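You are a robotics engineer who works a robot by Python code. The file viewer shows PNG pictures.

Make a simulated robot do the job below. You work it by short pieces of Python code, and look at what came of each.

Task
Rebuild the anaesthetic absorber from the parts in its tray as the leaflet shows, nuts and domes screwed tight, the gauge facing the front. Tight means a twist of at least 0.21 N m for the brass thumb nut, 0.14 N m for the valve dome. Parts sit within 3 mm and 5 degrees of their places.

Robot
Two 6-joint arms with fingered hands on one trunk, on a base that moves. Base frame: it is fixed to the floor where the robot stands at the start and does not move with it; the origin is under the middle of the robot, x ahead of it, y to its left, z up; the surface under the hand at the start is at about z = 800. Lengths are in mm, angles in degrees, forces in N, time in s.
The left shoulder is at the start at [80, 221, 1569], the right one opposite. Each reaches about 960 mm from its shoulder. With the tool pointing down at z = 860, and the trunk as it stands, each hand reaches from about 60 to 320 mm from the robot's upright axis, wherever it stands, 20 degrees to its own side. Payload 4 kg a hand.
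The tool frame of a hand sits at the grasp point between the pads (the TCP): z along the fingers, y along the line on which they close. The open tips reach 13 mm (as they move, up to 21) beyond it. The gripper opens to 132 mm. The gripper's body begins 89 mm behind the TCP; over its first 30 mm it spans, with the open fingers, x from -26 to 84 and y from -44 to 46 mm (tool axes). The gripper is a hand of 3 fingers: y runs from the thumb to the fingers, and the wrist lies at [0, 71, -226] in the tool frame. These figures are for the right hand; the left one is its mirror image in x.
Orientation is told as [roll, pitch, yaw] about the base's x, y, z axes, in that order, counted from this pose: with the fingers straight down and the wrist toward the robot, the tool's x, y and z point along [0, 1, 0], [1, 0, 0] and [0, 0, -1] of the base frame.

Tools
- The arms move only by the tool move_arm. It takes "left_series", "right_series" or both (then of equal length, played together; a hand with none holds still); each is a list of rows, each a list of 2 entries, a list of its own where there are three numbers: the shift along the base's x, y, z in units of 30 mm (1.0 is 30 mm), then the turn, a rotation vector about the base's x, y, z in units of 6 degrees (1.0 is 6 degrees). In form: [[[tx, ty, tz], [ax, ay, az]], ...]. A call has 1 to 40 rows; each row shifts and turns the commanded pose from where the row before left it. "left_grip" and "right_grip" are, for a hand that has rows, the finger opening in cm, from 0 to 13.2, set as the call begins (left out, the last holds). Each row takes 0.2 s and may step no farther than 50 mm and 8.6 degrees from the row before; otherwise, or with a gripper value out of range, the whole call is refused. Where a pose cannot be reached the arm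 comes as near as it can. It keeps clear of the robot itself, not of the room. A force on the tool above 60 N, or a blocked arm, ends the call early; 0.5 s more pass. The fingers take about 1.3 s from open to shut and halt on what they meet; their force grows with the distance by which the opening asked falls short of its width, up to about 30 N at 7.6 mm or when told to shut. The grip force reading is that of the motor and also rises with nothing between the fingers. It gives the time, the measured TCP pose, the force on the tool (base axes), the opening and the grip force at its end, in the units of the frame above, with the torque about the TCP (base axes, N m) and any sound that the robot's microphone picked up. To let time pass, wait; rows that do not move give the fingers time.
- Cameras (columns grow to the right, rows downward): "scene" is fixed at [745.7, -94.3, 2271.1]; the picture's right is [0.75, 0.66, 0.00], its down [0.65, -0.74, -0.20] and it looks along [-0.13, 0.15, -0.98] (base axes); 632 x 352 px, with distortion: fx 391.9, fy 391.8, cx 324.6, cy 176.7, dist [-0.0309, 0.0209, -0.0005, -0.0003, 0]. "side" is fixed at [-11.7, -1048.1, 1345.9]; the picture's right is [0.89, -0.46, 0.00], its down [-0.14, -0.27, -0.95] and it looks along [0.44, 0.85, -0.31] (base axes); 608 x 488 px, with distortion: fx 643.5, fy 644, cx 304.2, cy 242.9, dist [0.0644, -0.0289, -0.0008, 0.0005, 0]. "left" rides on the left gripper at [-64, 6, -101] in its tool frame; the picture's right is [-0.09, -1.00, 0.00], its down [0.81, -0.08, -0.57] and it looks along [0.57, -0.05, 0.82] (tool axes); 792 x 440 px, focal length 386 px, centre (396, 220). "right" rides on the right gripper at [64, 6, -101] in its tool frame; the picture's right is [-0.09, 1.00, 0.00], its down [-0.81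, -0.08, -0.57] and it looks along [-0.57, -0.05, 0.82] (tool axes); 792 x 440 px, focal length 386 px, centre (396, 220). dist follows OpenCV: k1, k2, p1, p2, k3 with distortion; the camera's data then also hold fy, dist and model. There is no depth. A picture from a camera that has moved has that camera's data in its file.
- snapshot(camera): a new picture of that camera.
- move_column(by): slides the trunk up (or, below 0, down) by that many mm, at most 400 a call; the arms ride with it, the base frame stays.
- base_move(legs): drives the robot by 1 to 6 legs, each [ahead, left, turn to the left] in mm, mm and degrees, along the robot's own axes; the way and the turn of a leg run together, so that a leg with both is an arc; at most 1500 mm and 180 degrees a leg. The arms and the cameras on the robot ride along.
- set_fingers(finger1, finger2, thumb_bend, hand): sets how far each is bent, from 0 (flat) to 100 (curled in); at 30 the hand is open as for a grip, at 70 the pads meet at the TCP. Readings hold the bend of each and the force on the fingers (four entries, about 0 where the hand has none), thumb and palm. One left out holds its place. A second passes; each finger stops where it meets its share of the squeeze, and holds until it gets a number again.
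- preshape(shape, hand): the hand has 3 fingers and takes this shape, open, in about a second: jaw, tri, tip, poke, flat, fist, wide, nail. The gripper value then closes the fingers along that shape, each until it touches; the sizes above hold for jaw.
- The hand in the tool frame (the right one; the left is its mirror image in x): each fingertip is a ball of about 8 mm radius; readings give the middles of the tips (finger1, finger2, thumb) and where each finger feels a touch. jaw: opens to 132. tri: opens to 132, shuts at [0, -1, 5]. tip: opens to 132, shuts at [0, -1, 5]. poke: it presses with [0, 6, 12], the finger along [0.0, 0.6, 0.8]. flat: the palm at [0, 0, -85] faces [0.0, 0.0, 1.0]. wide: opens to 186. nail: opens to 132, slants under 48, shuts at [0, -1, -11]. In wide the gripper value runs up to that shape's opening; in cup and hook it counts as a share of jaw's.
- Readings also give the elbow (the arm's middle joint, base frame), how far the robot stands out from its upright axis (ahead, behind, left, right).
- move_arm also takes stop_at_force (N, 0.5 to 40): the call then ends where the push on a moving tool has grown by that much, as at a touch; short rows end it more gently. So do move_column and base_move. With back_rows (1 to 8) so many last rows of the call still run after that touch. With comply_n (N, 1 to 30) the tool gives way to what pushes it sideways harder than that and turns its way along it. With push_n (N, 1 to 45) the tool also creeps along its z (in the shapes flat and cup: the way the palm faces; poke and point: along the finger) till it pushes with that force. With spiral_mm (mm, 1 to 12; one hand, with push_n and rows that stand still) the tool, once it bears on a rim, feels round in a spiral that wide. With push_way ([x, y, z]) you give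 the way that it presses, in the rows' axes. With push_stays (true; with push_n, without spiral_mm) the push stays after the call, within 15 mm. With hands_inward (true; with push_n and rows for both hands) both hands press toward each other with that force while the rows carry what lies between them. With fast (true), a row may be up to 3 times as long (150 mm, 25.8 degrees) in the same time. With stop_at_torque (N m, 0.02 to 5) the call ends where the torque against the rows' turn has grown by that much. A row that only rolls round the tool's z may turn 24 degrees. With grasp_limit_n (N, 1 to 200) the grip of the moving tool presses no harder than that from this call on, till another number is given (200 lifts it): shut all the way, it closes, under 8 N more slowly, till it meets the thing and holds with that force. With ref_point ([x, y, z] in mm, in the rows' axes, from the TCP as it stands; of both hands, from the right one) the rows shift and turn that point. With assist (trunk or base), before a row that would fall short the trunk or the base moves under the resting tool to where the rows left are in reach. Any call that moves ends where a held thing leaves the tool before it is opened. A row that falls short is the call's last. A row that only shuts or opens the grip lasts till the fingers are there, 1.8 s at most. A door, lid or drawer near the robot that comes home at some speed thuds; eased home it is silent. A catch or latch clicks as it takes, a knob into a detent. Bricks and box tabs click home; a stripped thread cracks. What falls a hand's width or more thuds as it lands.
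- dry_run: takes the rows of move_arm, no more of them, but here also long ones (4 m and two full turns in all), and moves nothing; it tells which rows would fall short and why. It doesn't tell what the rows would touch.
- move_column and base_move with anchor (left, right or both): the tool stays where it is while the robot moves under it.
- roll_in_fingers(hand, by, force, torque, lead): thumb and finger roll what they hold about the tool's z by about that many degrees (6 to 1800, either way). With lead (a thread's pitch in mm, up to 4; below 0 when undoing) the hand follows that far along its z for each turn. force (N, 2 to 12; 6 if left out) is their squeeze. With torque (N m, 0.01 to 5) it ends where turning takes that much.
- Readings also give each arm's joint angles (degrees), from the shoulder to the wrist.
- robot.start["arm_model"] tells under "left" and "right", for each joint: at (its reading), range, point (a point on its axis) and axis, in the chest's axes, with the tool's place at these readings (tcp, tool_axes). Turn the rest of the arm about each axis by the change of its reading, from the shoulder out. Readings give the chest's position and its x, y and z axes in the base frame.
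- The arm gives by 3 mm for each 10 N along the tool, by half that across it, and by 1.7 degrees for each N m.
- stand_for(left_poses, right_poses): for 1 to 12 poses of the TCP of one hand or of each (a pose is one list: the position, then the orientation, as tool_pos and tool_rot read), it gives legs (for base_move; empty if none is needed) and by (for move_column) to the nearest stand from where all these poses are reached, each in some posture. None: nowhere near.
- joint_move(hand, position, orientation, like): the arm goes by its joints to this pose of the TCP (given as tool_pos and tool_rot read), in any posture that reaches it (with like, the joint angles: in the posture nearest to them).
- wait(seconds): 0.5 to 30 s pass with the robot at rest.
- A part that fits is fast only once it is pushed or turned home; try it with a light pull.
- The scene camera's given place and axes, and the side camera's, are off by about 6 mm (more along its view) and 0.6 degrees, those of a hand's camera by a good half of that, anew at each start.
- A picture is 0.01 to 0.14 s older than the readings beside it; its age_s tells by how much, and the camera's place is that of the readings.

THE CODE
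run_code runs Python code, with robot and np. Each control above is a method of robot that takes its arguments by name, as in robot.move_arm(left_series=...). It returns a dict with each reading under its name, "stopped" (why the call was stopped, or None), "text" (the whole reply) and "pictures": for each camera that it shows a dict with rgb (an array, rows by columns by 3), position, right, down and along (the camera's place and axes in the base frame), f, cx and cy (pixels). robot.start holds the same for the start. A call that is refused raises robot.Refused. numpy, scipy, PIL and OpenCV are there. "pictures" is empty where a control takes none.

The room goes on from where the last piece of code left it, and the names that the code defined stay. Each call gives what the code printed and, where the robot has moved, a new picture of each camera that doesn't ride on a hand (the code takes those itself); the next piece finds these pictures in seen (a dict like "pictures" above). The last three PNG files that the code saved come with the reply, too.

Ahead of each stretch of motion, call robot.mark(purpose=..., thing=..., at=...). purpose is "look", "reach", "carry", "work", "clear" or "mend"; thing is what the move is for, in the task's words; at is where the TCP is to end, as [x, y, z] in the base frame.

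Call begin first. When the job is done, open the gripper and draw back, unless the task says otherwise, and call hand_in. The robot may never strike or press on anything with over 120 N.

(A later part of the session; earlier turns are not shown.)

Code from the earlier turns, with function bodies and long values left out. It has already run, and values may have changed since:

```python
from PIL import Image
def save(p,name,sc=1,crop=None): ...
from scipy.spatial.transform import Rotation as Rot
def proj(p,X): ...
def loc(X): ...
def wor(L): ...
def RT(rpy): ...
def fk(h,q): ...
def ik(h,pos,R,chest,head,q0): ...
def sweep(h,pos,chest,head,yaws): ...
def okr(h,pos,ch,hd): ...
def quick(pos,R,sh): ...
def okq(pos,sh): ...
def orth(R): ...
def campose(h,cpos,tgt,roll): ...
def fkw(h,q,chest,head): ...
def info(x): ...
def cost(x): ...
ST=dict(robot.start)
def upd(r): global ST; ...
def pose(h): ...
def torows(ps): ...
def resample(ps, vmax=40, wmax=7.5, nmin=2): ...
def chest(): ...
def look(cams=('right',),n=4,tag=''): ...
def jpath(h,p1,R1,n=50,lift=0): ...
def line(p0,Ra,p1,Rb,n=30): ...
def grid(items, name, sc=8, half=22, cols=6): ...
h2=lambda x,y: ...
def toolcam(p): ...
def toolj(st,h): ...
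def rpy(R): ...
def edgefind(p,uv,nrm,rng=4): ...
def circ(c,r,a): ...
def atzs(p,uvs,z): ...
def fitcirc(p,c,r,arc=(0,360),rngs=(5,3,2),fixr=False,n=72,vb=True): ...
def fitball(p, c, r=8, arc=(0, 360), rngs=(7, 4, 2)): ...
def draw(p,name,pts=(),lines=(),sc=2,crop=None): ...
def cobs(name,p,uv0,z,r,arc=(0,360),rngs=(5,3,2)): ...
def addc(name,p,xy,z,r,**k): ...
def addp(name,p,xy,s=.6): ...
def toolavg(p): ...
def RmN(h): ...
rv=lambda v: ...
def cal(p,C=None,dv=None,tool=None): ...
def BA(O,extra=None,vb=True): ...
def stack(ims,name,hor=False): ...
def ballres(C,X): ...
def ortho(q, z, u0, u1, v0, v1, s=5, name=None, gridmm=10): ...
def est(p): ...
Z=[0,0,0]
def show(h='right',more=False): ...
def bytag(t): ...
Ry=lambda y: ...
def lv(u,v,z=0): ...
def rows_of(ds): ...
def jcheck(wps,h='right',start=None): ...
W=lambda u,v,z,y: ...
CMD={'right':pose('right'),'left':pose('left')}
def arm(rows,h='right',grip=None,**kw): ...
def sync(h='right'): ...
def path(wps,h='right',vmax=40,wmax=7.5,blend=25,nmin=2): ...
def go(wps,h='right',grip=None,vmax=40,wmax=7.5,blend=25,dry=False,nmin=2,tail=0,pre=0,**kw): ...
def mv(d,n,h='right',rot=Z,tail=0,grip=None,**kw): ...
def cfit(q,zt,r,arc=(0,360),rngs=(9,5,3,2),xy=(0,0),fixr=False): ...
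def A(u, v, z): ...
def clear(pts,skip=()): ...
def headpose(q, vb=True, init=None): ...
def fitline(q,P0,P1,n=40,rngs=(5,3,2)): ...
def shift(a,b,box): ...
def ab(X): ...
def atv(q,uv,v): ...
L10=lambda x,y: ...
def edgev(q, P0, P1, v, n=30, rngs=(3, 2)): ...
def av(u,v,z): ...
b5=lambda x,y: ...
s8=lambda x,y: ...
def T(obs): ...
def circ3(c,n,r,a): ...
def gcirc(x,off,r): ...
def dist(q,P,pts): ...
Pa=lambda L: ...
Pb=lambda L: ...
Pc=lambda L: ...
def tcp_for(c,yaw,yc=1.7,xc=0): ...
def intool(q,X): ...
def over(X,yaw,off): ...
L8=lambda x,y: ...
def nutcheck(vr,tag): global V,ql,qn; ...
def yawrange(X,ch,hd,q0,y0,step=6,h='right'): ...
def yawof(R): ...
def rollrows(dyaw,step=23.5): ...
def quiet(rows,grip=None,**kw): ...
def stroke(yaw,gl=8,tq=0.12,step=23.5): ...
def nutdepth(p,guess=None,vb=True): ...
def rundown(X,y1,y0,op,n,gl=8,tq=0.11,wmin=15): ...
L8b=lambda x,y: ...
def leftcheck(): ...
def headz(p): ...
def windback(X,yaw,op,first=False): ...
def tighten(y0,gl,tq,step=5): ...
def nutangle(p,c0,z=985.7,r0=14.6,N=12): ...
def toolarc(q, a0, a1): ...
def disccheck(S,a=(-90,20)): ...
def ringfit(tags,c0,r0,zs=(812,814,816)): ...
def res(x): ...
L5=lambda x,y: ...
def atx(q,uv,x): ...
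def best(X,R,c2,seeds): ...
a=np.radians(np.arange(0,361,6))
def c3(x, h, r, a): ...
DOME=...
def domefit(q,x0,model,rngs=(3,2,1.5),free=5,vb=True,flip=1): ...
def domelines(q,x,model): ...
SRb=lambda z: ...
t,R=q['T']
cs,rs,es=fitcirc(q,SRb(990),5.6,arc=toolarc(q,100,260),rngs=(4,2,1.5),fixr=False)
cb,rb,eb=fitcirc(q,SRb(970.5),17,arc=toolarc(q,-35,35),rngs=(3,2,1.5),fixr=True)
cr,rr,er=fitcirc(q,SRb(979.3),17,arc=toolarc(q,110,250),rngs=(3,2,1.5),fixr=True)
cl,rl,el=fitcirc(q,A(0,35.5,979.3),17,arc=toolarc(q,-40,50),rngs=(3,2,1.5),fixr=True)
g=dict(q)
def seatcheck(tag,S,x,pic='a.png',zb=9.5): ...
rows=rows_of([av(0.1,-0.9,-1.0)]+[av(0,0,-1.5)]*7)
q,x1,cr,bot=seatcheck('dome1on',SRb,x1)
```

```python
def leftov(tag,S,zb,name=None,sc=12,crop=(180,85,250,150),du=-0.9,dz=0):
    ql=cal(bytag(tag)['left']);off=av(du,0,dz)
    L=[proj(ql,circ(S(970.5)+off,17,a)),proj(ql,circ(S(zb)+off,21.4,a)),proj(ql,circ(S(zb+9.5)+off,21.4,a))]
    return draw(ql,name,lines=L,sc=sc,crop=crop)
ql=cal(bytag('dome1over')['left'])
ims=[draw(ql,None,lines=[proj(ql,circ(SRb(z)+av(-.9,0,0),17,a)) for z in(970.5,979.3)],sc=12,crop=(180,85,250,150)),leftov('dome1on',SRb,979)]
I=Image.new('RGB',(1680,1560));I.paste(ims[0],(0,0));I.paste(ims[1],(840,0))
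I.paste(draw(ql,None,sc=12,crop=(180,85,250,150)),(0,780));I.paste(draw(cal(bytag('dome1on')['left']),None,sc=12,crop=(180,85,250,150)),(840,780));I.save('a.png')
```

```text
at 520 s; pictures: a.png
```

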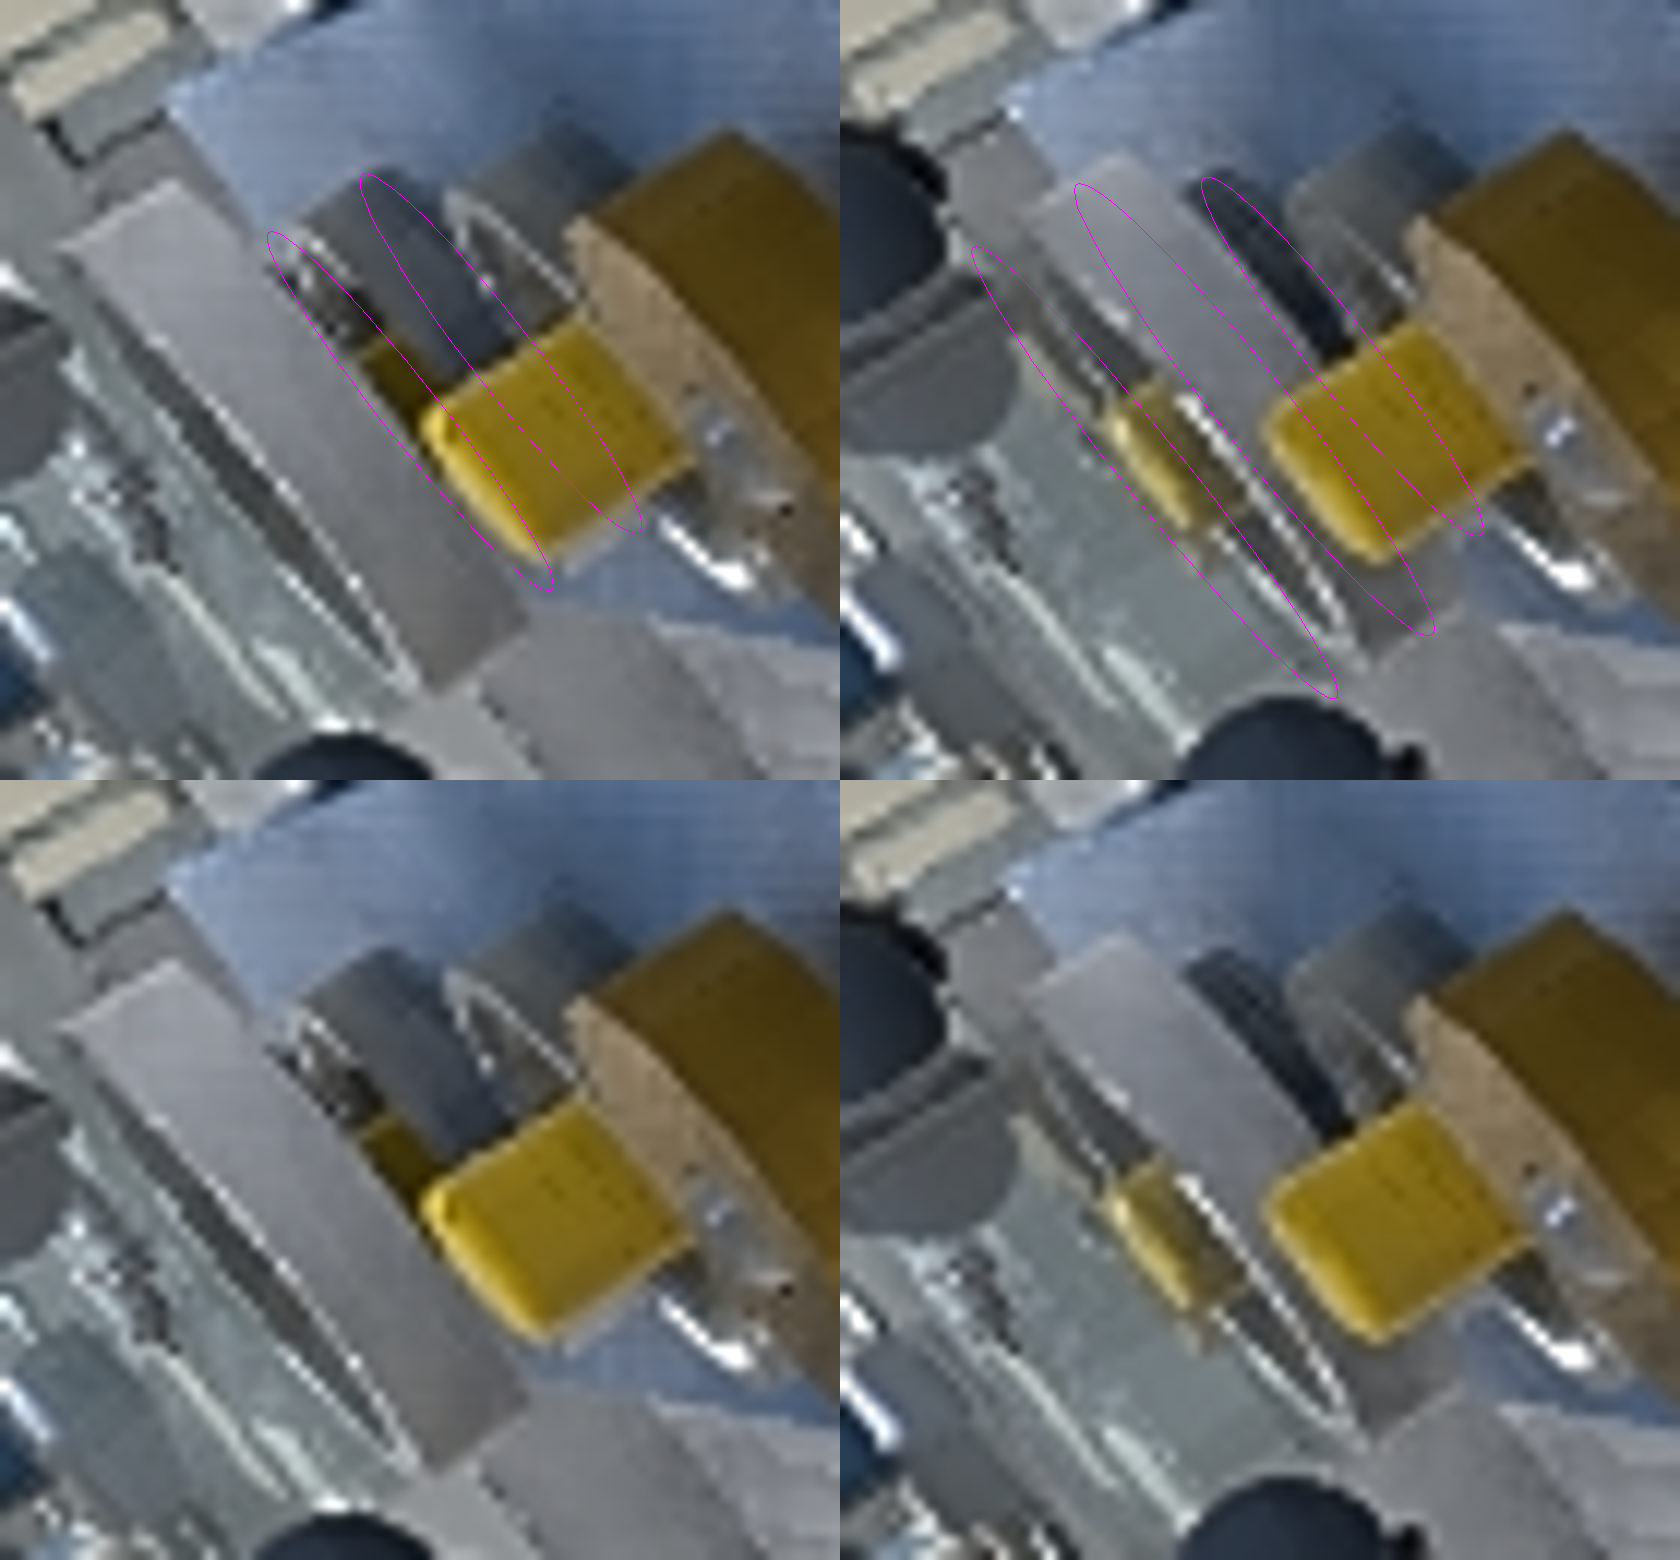

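```python
p,R=pose('right');ref=R@np.array([-2.4,0.7,20.])
robot.mark(purpose='work',thing='valve dome',at=SRb(998).tolist())
rows=[[Z,[0,0,-8.5/6]]]*13
r=quiet(rows,None,ref_point=ref.tolist(),push_n=3,stop_at_torque=0.12)
print(ST['right_finger forces'],ST.get('right_touch'))
o=look(('right','left'),4,'dome1s1');q=cal(o['right']);t,R=q['T']
x1,E=domefit(q,x1,DOME[:2],free=3);print(ab(t+R@x1[:3]))
i1=draw(q,None,pts=E,sc=4,crop=(200,40,600,340));i2=leftov('dome1s1',SRb,979)
I=Image.new('RGB',(1600+840,1200));I.paste(i1,(0,0));I.paste(i2,(1600,0));I.save('a.png')
```

```text
t 523.6 [  -2.7  -39.3 1000.2] yaw 113.3 [0.2 0.1] F [-0.1, -1.3, 0.9] T [0.05, -0.01, 0.04] w 36.7 gf 10.1  []
[5.0, 4.6, 0.0, 0.1, 9.4, 0.1] [[9.3, 19.5, 4.6], [-9.8, 20.7, 5.8], [-1.0, -19.7, 4.1]]
x [-2.3   0.65 14.14  0.    0.  ] [(69, -0.02, 0.25), (30, 0.02, 0.25)]
[ -0.65 -38.26 986.57]
at 524 s; pictures: scene, side
```

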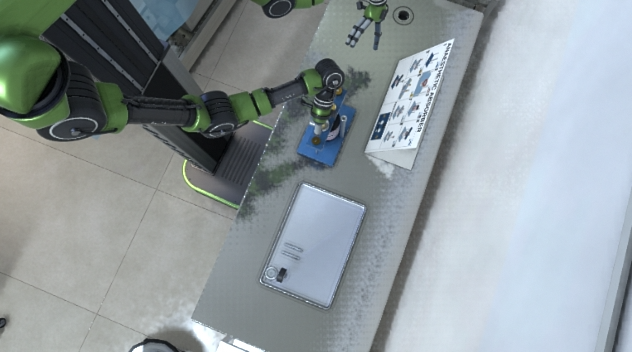

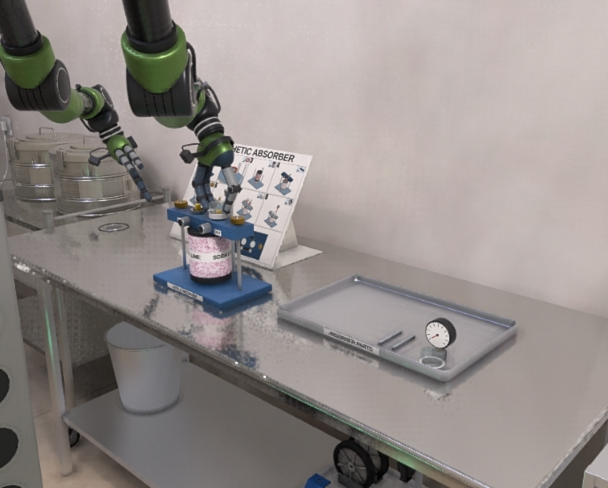

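```python
def domepic(tag,S,x,zb=975):
    o=look(('right','left'),4,tag);q=cal(o['right']);t,R=q['T']
    x,E=domefit(q,x,DOME[:2],free=3);print('collar top',ab(t+R@x[:3]),'tcp',ab(t))
    i1=draw(q,None,pts=E,sc=2.6,crop=(200,40,600,340));i2=draw(cal(o['left']),None,sc=12,crop=(180,85,250,150))
    I=Image.new('RGB',(1040+840,780));I.paste(i1,(0,0));I.paste(i2,(1040,0));I.save('a.png');return q,x
q,x1=domepic('dome1s1b',SRb,x1)
```

```text
x [-2.3   0.64 14.14  0.    0.  ] [(69, -0.03, 0.25), (30, 0.0, 0.25)]
collar top [ -0.65 -38.27 986.57] tcp [  -2.85  -39.04 1000.72]
at 524 s; pictures: a.png
```

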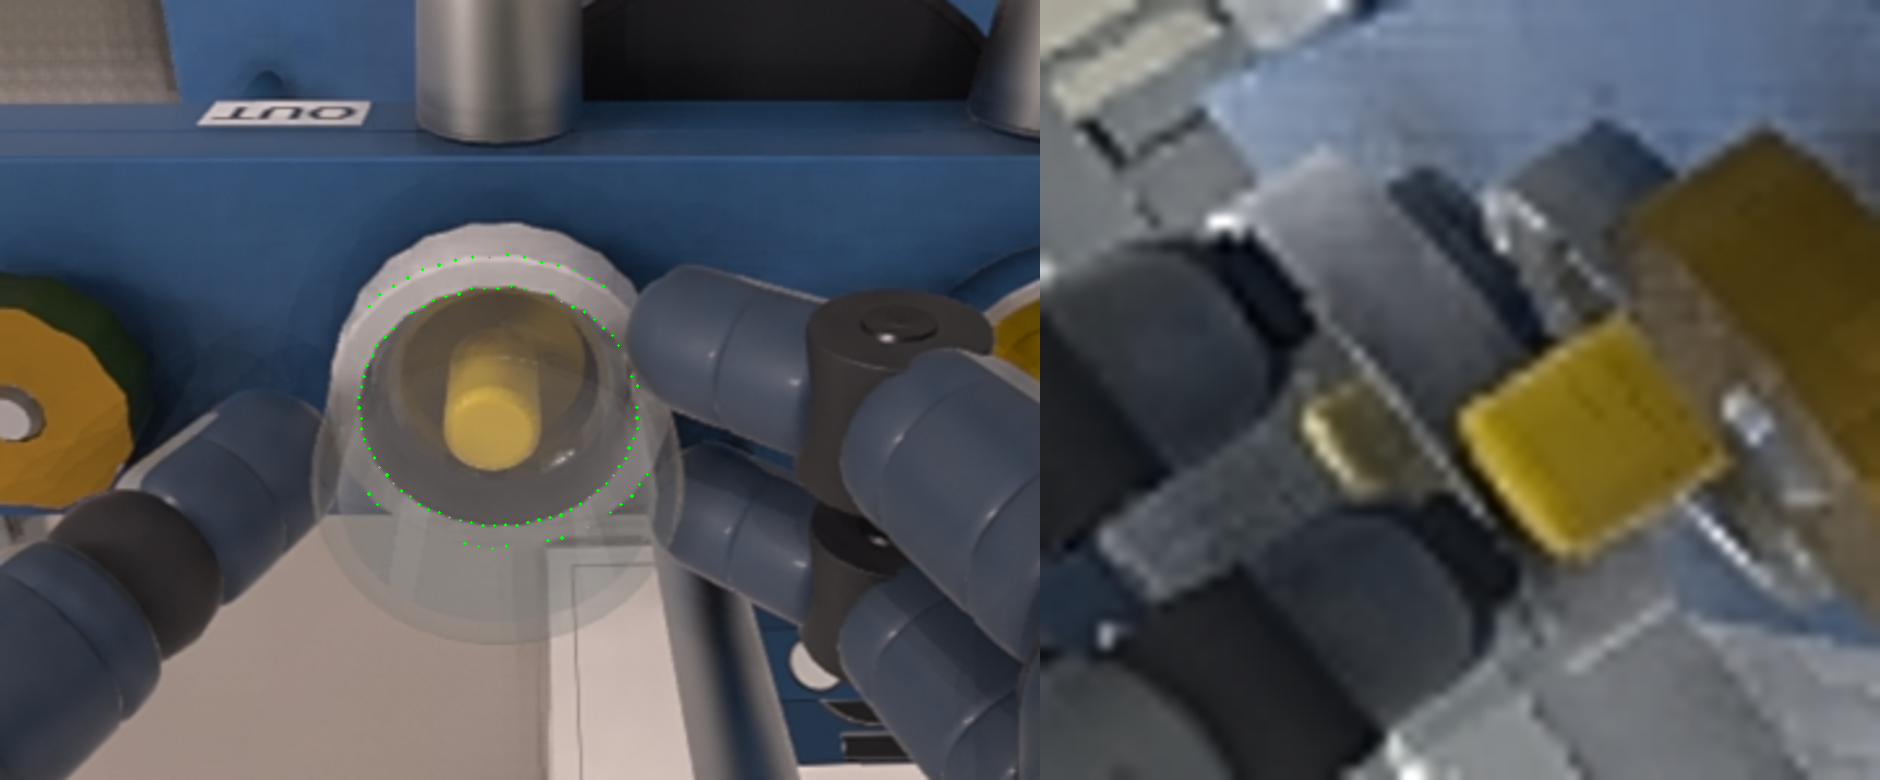

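```python
def wb(X,yaw,op):
    p,R=CMD['right'];d=yaw-yawof(R);e=np.array(X)-p
    w=np.degrees(Rot.from_matrix(Ry(yawof(R))@R.T).as_rotvec())
    rows=[[(e/30).tolist(),(w/6).tolist()]] if np.linalg.norm(e)>0.9 or np.linalg.norm(w)>.8 else [[Z,Z]]
    n=int(np.ceil(abs(d)/24));rows+=[[Z,[0,0,d/n/6]]]*n
    try: return quiet(rows,op)
    except robot.Refused as ex:
        print('refused',ex);return quiet(rows[:1]+rollrows(d,23.5),op)
def dstrokes(S,z,n,dz,y1=226,y0=113,gl=8,tq=0.09,op=4.4):
    for i in range(n):
        r=wb(S(z-dz*i),y1,op)
        if r['stopped']: return r
        r=stroke(y0,gl,tq,23.5)
        q=cal(look(('right',),2,'ds')['right']);t,R=q['T'];x,E=domefit(q,[0,1,t[2]-ZC[0],0,0],DOME[:2],free=3,vb=False,rngs=(7,4,2,1.5));ZC[0]=(t+R@x[:3])[2]
        print('     in tool',x[:3].round(1),'collar top',ab(t+R@x[:3]).round(1))
        if r['stopped'] or np.linalg.norm(ST['right_wrist_force'])>9 or ST['right_grip_width']<30: return r
    return r
ZC=[986.3]
r=dstrokes(SRb,999.5,2,0.5)
q,x1=domepic('dome1s2',SRb,[0,1,14,0,0])
```

```text
t 525.4 [  -0.3  -37.2 1000. ] yaw 226.3 [-0.1  0. ] F [0.1, -0.7, 0.2] T [0.0, 0.02, 0.02] w 43.1 gf 0.0  []
t 527.9 [  0.6 -38.9 999.5] yaw 113.0 [-0.2 -0.1] F [2.4, -0.6, 0.5] T [-0.02, -0.03, 0.02] w 36.0 gf 7.9  []
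     in tool [ 0.5  0.2 13.3] collar top [ -0.2 -38.3 987.1]
t 530.3 [  -0.6  -38.3 1000.8] yaw 225.9 [-0.1 -0.2] F [-0.2, 0.6, -0.3] T [-0.01, -0.02, -0.01] w 43.7 gf 0.1  []
t 532.4 [ -2.  -39.8 999. ] yaw 113.2 [ 0.1 -0.1] F [-3.8, -1.6, 0.5] T [0.05, 0.0, 0.04] w 36.7 gf 7.5  []
     in tool [-0.2  0.3 13.4] collar top [ -1.9 -39.  986.2]
x [-0.21  0.3  13.43  0.    0.  ] [(70, -0.0, 0.23), (33, 0.05, 0.46)]
collar top [ -1.93 -39.04 986.18] tcp [ -2.1  -39.37 999.61]
at 532 s; pictures: scene, side, a.png
```

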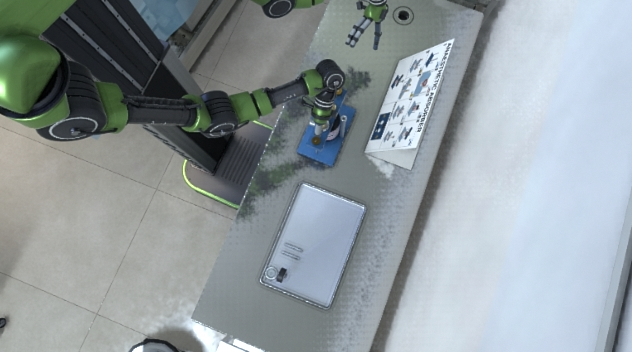

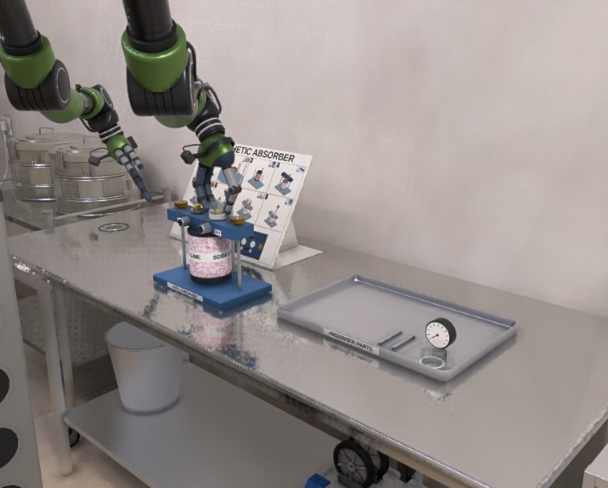

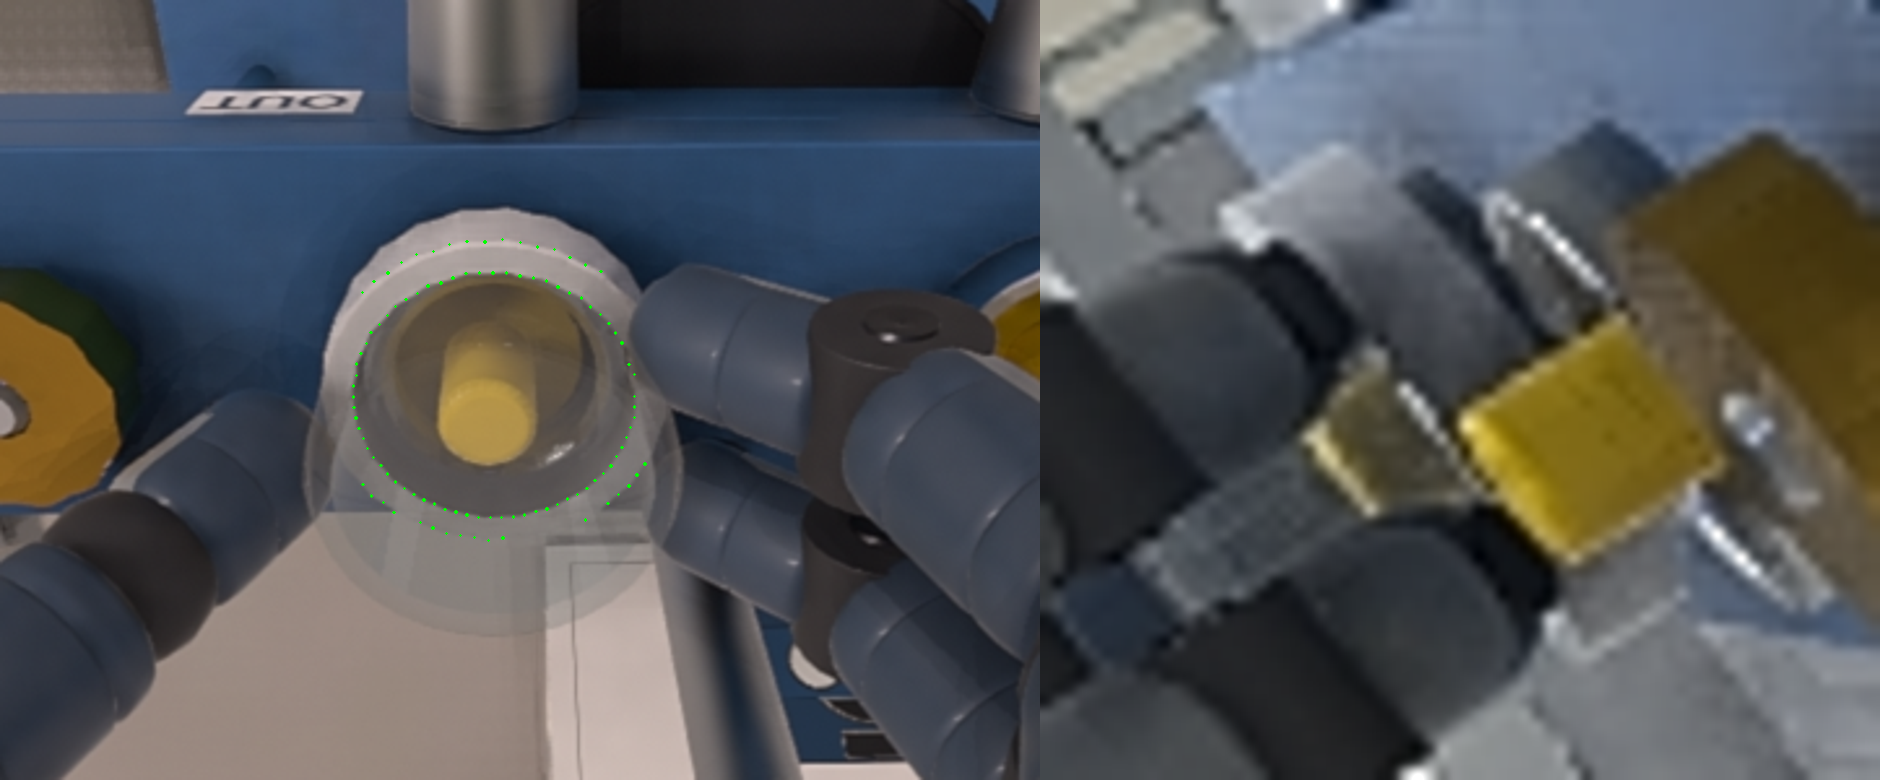

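```python
r=dstrokes(SRb,998.8,7,0.6)
q,x1=domepic('dome1s3',SRb,[0,0.5,pose('right')[0][2]-ZC[0],0,0])
```

```text
t 534.9 [ -1.1 -37.6 998.3] yaw 226.1 [0. 0.] F [0.0, -0.7, 0.7] T [0.0, -0.02, 0.02] w 44.2 gf 0.0  []
t 536.9 [ -0.6 -37.3 997.1] yaw 113.2 [-0.2  0.2] F [0.1, -2.0, 0.5] T [0.01, 0.02, -0.01] w 36.4 gf 8.2  []
     in tool [ 0.7 -0.2 13. ] collar top [ -0.8 -38.1 985. ]
t 539.4 [  1.  -37.8 998.8] yaw 225.6 [0.2 0. ] F [-0.4, 0.1, -0.7] T [-0.01, -0.01, -0.01] w 44.8 gf 0.1  []
t 541.4 [ -0.6 -40.  997.5] yaw 113.2 [0.  0.3] F [-1.1, -1.7, -0.8] T [0.0, 0.02, 0.02] w 36.4 gf 8.0  []
     in tool [ 0.5  0.4 14. ] collar top [ -0.6 -39.2 984.3]
t 543.7 [ -0.4 -38.8 998.6] yaw 226.2 [-0.2  0.2] F [-0.3, -0.2, 0.1] T [0.03, 0.0, 0.02] w 44.3 gf 0.1  []
t 546.1 [ -1.2 -38.5 999. ] yaw 113.3 [-0.3 -0.1] F [-0.4, 0.0, 0.0] T [0.01, 0.0, 0.05] w 36.9 gf 8.3  []
     in tool [-0.7  0.2 14.9] collar top [ -0.7 -38.6 984.7]
t 547.9 [  0.6 -38.  997.6] yaw 225.7 [ 0.2 -0.3] F [0.3, 0.1, 0.4] T [0.01, -0.01, -0.02] w 44.3 gf 0.0  []
t 550.4 [ -0.5 -38.2 996.7] yaw 113.2 [0.  0.2] F [1.1, 1.0, 0.6] T [0.02, 0.02, -0.01] w 37.5 gf 8.1  []
     in tool [ 0.1 -0.1 13.9] collar top [ -1.1 -37.9 983.3]
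t 552.7 [  0.7 -38.4 999. ] yaw 225.7 [0.  0.2] F [-0.1, 1.2, -0.5] T [0.01, -0.02, 0.0] w 44.0 gf 0.1  []
t 555.2 [ -1.1 -39.3 997.9] yaw 113.1 [-0.2  0.1] F [0.4, -2.0, 0.3] T [0.0, -0.01, 0.05] w 36.0 gf 7.4  []
     in tool [ 0.6  0.1 14.8] collar top [ -2.  -38.5 982.7]
t 557.1 [ -0.3 -36.7 993.9] yaw 225.9 [ 0.1 -0.1] F [-0.1, -0.1, 0.0] T [0.02, -0.01, -0.03] w 44.0 gf 0.0  []
t 559.6 [ -0.6 -39.4 994.8] yaw 113.2 [0.1 0. ] F [0.1, -2.1, -1.7] T [-0.02, 0.0, 0.03] w 37.4 gf 7.9  []
     in tool [ 0.6  0.3 12. ] collar top [ -1.5 -37.9 982.6]
t 561.8 [  0.6 -38.5 995. ] yaw 226.0 [ 0.1 -0.2] F [0.7, 0.3, -0.1] T [-0.02, -0.01, 0.01] w 43.7 gf 0.2  []
t 563.9 [  0.4 -38.6 994.4] yaw 128.6 [-0.3 -0.3] F [0.5, -1.1, -0.2] T [-0.01, 0.03, -0.25] w 36.1 gf 8.2 stopped in row 6 (right hand): the torque grew by the amount asked; the commanded pose is now the measured one []
     in tool [ 0.7  0.2 12.6] collar top [ -1.  -38.6 982.3]
x [-1.06  0.07 14.71  0.    0.  ] [(61, 0.01, 0.32), (33, -0.0, 0.3)]
collar top [  0.69 -38.17 980.21] tcp [ -0.35 -38.69 994.92]
at 564 s; pictures: scene, side, a.png
```

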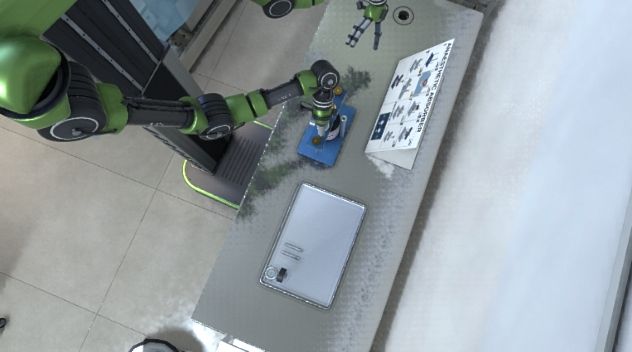

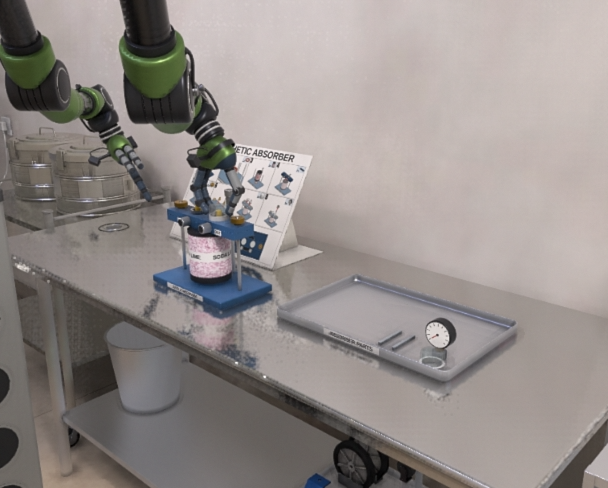

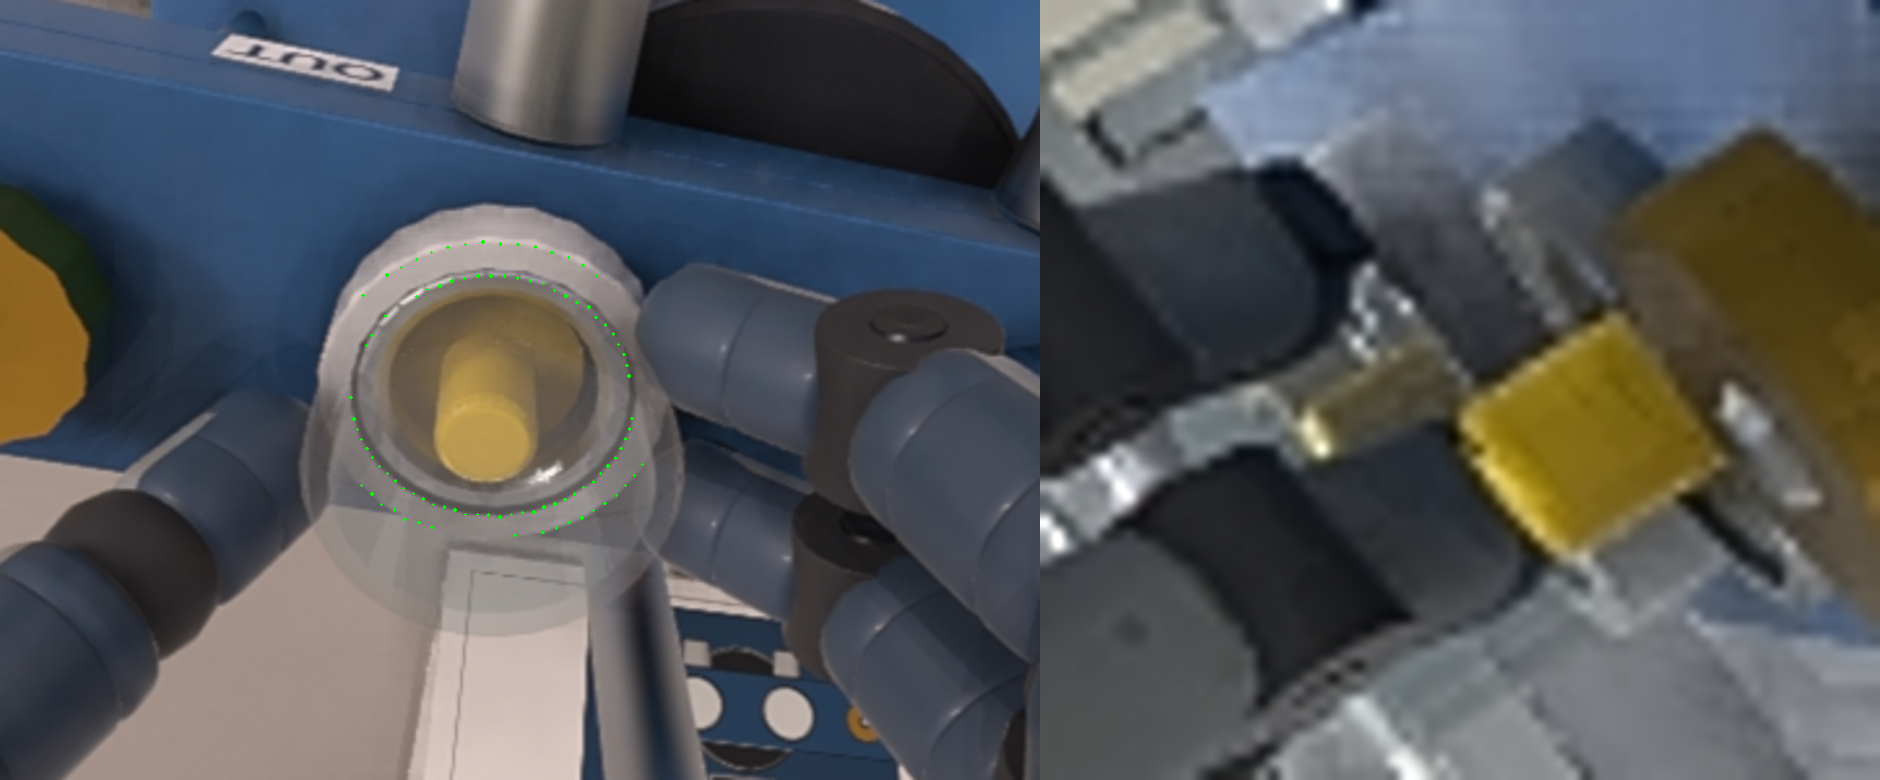

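```python
print(r['text'][-300:])
r=quiet(rollrows(-9,3)+[[Z,Z]]*2,None,grasp_limit_n=10)
print(ST['right_finger forces'],ST['right_touch'])
```

```text
ng: [35.6, -23.2, 18.4]
stands out: [538.0, 290.0, 657.0, 320.0]
chest position: [36.3, -20.4, 1580.8]
chest axes: [[0.95, 0.3123, -0.0018], [-0.3123, 0.95, -0.0013], [0.0013, 0.0018, 1.0]]
stopped in row 6 (right hand): the torque grew by the amount asked; the commanded pose is now the measured one
t 565.0 [  0.2 -38.3 994.2] yaw 121.0 [0. 0.] F [0.7, -3.6, -0.6] T [-0.03, -0.01, 0.29] w 36.5 gf 9.4  []
[6.5, 3.0, 0.0, 0.0, 11.5, 0.0] [[8.1, 20.8, 5.2], [-9.3, 19.1, 4.9], [0.7, -19.8, 4.6]]
at 565 s; pictures: scene, side
```

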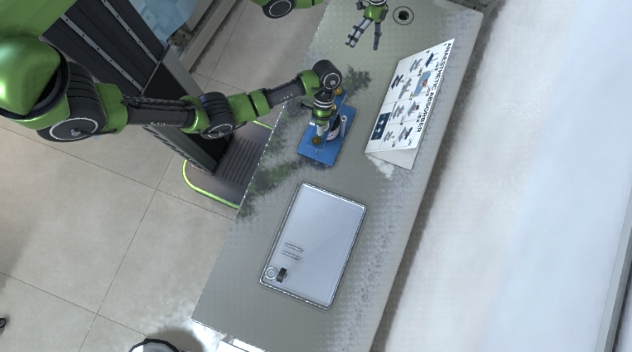

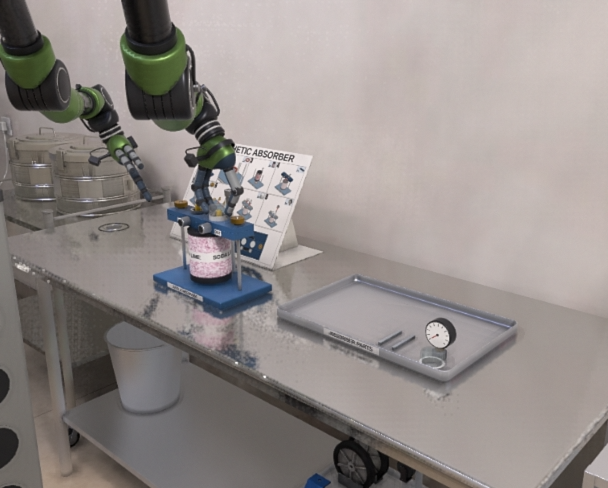

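```python
print([l for l in r['text'].split('\n') if not l.startswith(('left_','right_'))])
D2=np.array([22,-578.]);c=tcp_for(D2,112,1.0)
wps=[(SRb(1030),Ry(122)),W(8,-200,1025,120),W(c[0]-3,c[1]+10,930,112),W(c[0],c[1],886,112)]
jcheck(wps)
robot.mark(purpose='clear',thing='valve dome',at=wps[0][0].tolist())
r=go(wps[:1],grip=4.6,pre=1,vmax=20)
robot.mark(purpose='reach',thing='second valve dome',at=wor([c[0],c[1],832]).tolist())
if not r['stopped']: r=go(wps[1:],vmax=45,wmax=8,blend=30,tail=1)
o=look(('right','left'),4,'dome2near');save(o['right'],'a.png',2);draw(cal(o['left']),'b.png',sc=8,crop=(150,60,290,170))
```

```text
['t: 565.0', "right joints allow a turn about the tool's z of: [10.0, -110.0]", 'trunk travel left (down, up): [-834.0, 6.0]', 'robot x, y, heading: [35.7, -23.2, 18.4]', 'stands out: [539.0, 290.0, 657.0, 320.0]', 'chest position: [37.0, -20.8, 1580.6]', 'chest axes: [[0.95, 0.3121, -0.0026], [-0.3121, 0.95, -0.0014], [0.002, 0.0021, 1.0]]']
[   0.  -36. 1030.] [  0.   0. 122.] q [ -48.   29.    0.   65.  -36. -114.  -65.] err 0.0 maxj6 114 elbow [-248. -221. 1271.] wrist [ -16.   33. 1256.]
[   8. -200. 1025.] [  0.   0. 120.] q [ -33.   12.    0.   89.  -40. -112.  -81.] err 0.0 maxj6 115 elbow [-295. -316. 1223.] wrist [  -6. -131. 1251.]
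[  19. -569.  930.] [  0.   0. 112.] q [  16.    7.    0.   79.  -39.  -75. -103.] err 0.0 maxj6 107 elbow [-310. -402. 1214.] wrist [  15. -498. 1156.]
[  22. -579.  886.] [  0.   0. 112.] q [ 17.  10.   0.  68. -41. -67. -99.] err 0.0 maxj6 73 elbow [-294. -409. 1219.] wrist [  18. -508. 1112.]
t 568.2 right pos [ 441.1  243.1 1028.4] loc [   0.56  -34.88 1028.4 ] rot [0.0, -0.6, 122.5] F [-0.5, 0.1, -0.7] T [0.03, 0.01, -0.01] w 45.9 gf 0.1
   q [-48.1, 27.9, 0.0, 66.6, -35.5, -114.1, -65.3] chz 1580.8 tips [[11.8, 30.3, 4.6], [-11.1, 29.7, 6.1], [0.6, -32.6, 3.5]] ff [0.1, 0.0, 0.0, 0.0, 0.0, 0.1] bend [56.0, 57.0, 56.0]
   | right joints allow a turn about the tool's z of: [0.0, -110.0]
t 572.5 right pos [ 632.4 -266.6  887.5] loc [  20.25 -578.94  887.5 ] rot [0.0, -0.1, 112.2] F [-0.1, 0.7, 0.5] T [-0.01, 0.0, 0.0] w 45.8 gf 0.1
   q [17.3, 9.0, 0.0, 70.0, -40.1, -67.8, -99.2] chz 1582.1 tips [[11.8, 31.2, 4.5], [-11.1, 29.7, 6.1], [0.6, -32.6, 3.5]] ff [0.0, 0.0, 0.0, 0.0, 0.1, 0.1] bend [56.0, 57.0, 56.0]
   | right joints allow a turn about the tool's z of: [290.0, -50.0]
at 572 s; pictures: scene, side, a.png, b.png
```

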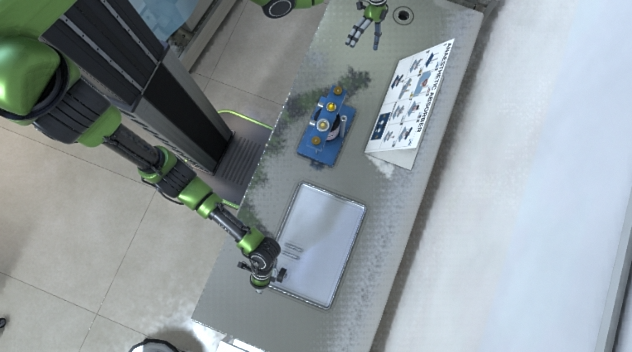

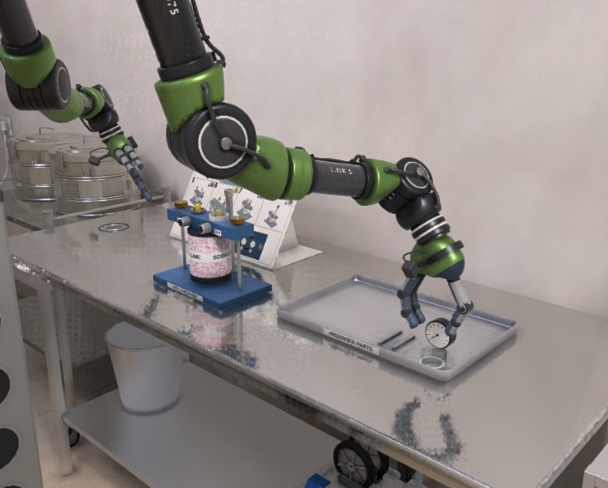

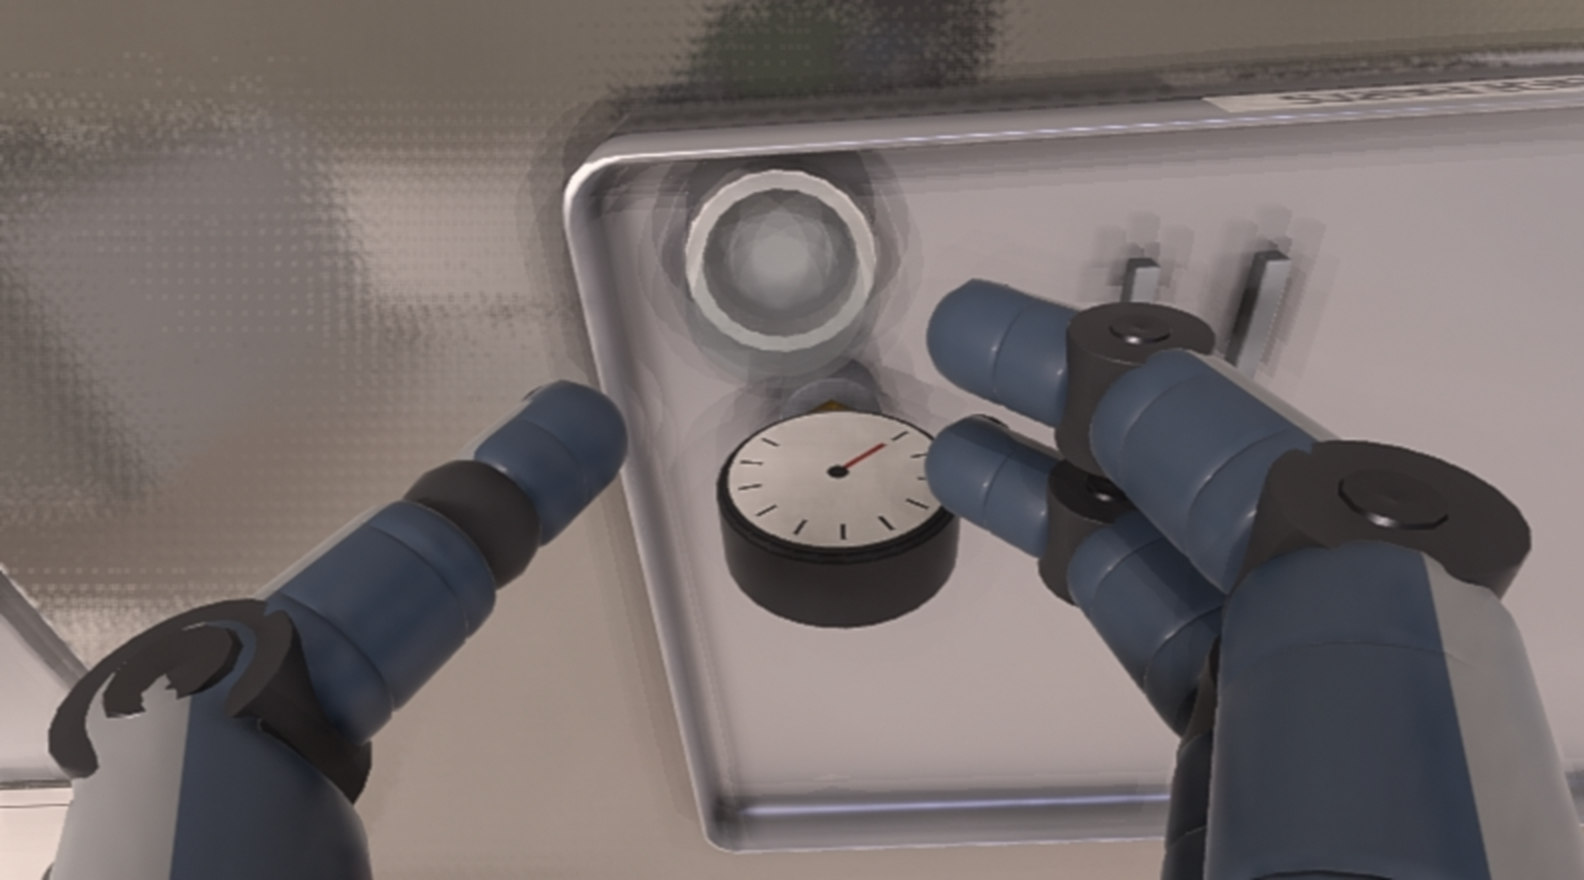

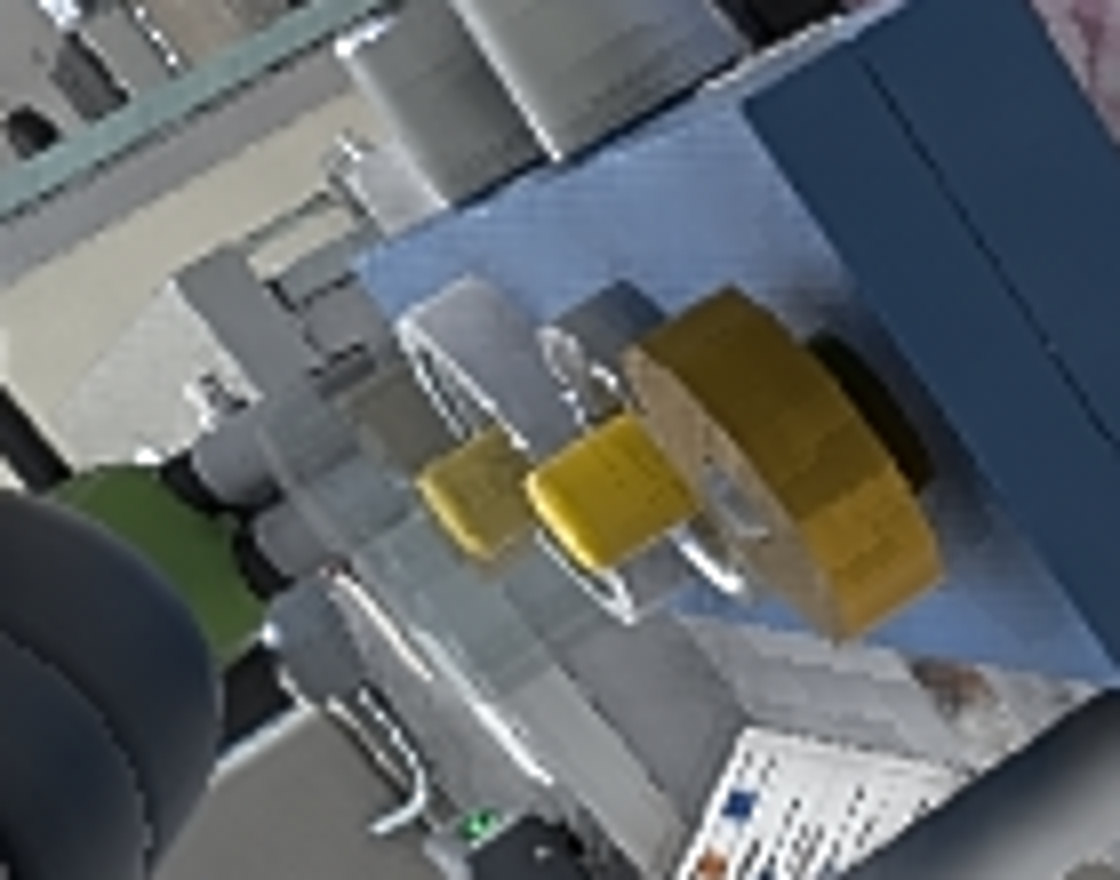

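```python
q=cal(o['right'])
c1,r1,e1=fitcirc(q,wor([22,-578,815.5]),17.5,rngs=(6,3,2,1.5))
c2,r2,e2=fitcirc(q,c1,21.3,rngs=(3,2,1.5))
print(intool(q,c1),loc(q['T'][0]))
i1=ortho(q,823.5,-20,70,-640,-530,s=8,gridmm=10);i2=ortho(q,815.5,-20,70,-640,-530,s=8,gridmm=10)
I=Image.new('RGB',(1760,720));I.paste(i1,(0,0));I.paste(i2,(880,0));I.save('a.png')
```

```text
circ c [ 635.01 -265.35  815.5 ] loc [  23.12 -578.58  815.5 ] r 17.55 n 72 mad 0.11
  circ c [ 634.91 -265.37  815.5 ] loc [  23.02 -578.58  815.5 ] r 21.49 n 71 mad 0.11
[-2.88 -0.58 72.66] [  20.14 -578.32  888.16]
at 572 s; pictures: a.png
```

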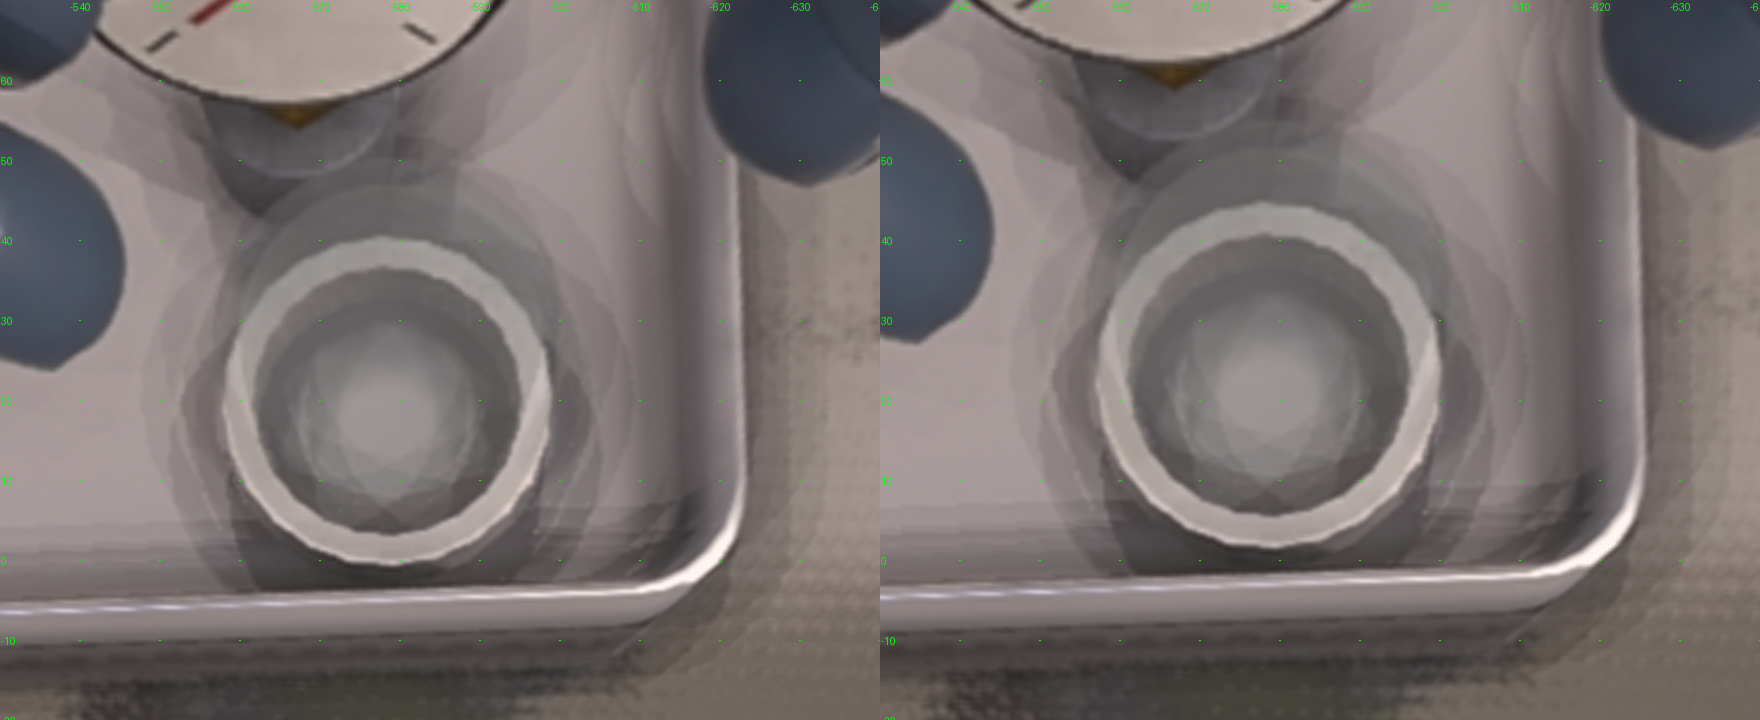

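```python
t,R=q['T'];e=intool(q,c1)
d=R@np.array([e[0]*.8,(e[1]-0.3)*.8,0]);d[2]=852-t[2]
r=arm(rows_of([d*[.7,.7,.45],d*[.3,.3,.35],d*[0,0,.2]])+[[Z,Z]],grip=4.3)
o=look(('right',),4,'dome2near2');q=cal(o['right'])
cc,rr,e1=fitcirc(q,c1,17.5,rngs=(4,2,1.5));print(intool(q,cc),loc(q['T'][0]))
draw(q,'a.png',pts=[e1],lines=[proj(q,circ([cc[0],cc[1],834.5],20.5,a))],sc=3,crop=(200,60,600,340))
```

```text
t 573.5 right pos [ 635.2 -265.8  851. ] loc [  23.15 -579.07  851.  ] rot [0.0, -0.1, 112.2] F [-0.4, -0.2, 0.0] T [0.01, 0.02, -0.01] w 43.6 gf 0.0
   q [17.3, 12.1, 0.0, 59.3, -42.4, -62.1, -93.7] chz 1582.1 tips [[11.6, 29.8, 5.0], [-11.1, 29.7, 6.1], [-0.3, -31.1, 4.8]] ff [0.0, 0.1, 0.1, 0.0, 0.1, 0.1] bend [57.0, 57.0, 57.0]
   | right joints allow a turn about the tool's z of: [80.0, -50.0]
  circ c [ 635.17 -265.17  815.5 ] loc [  23.32 -578.46  815.5 ] r 17.56 n 72 mad 0.09
[-0.25  0.06 35.87] [  23.02 -578.58  851.36]
at 574 s; pictures: scene, side, a.png
```

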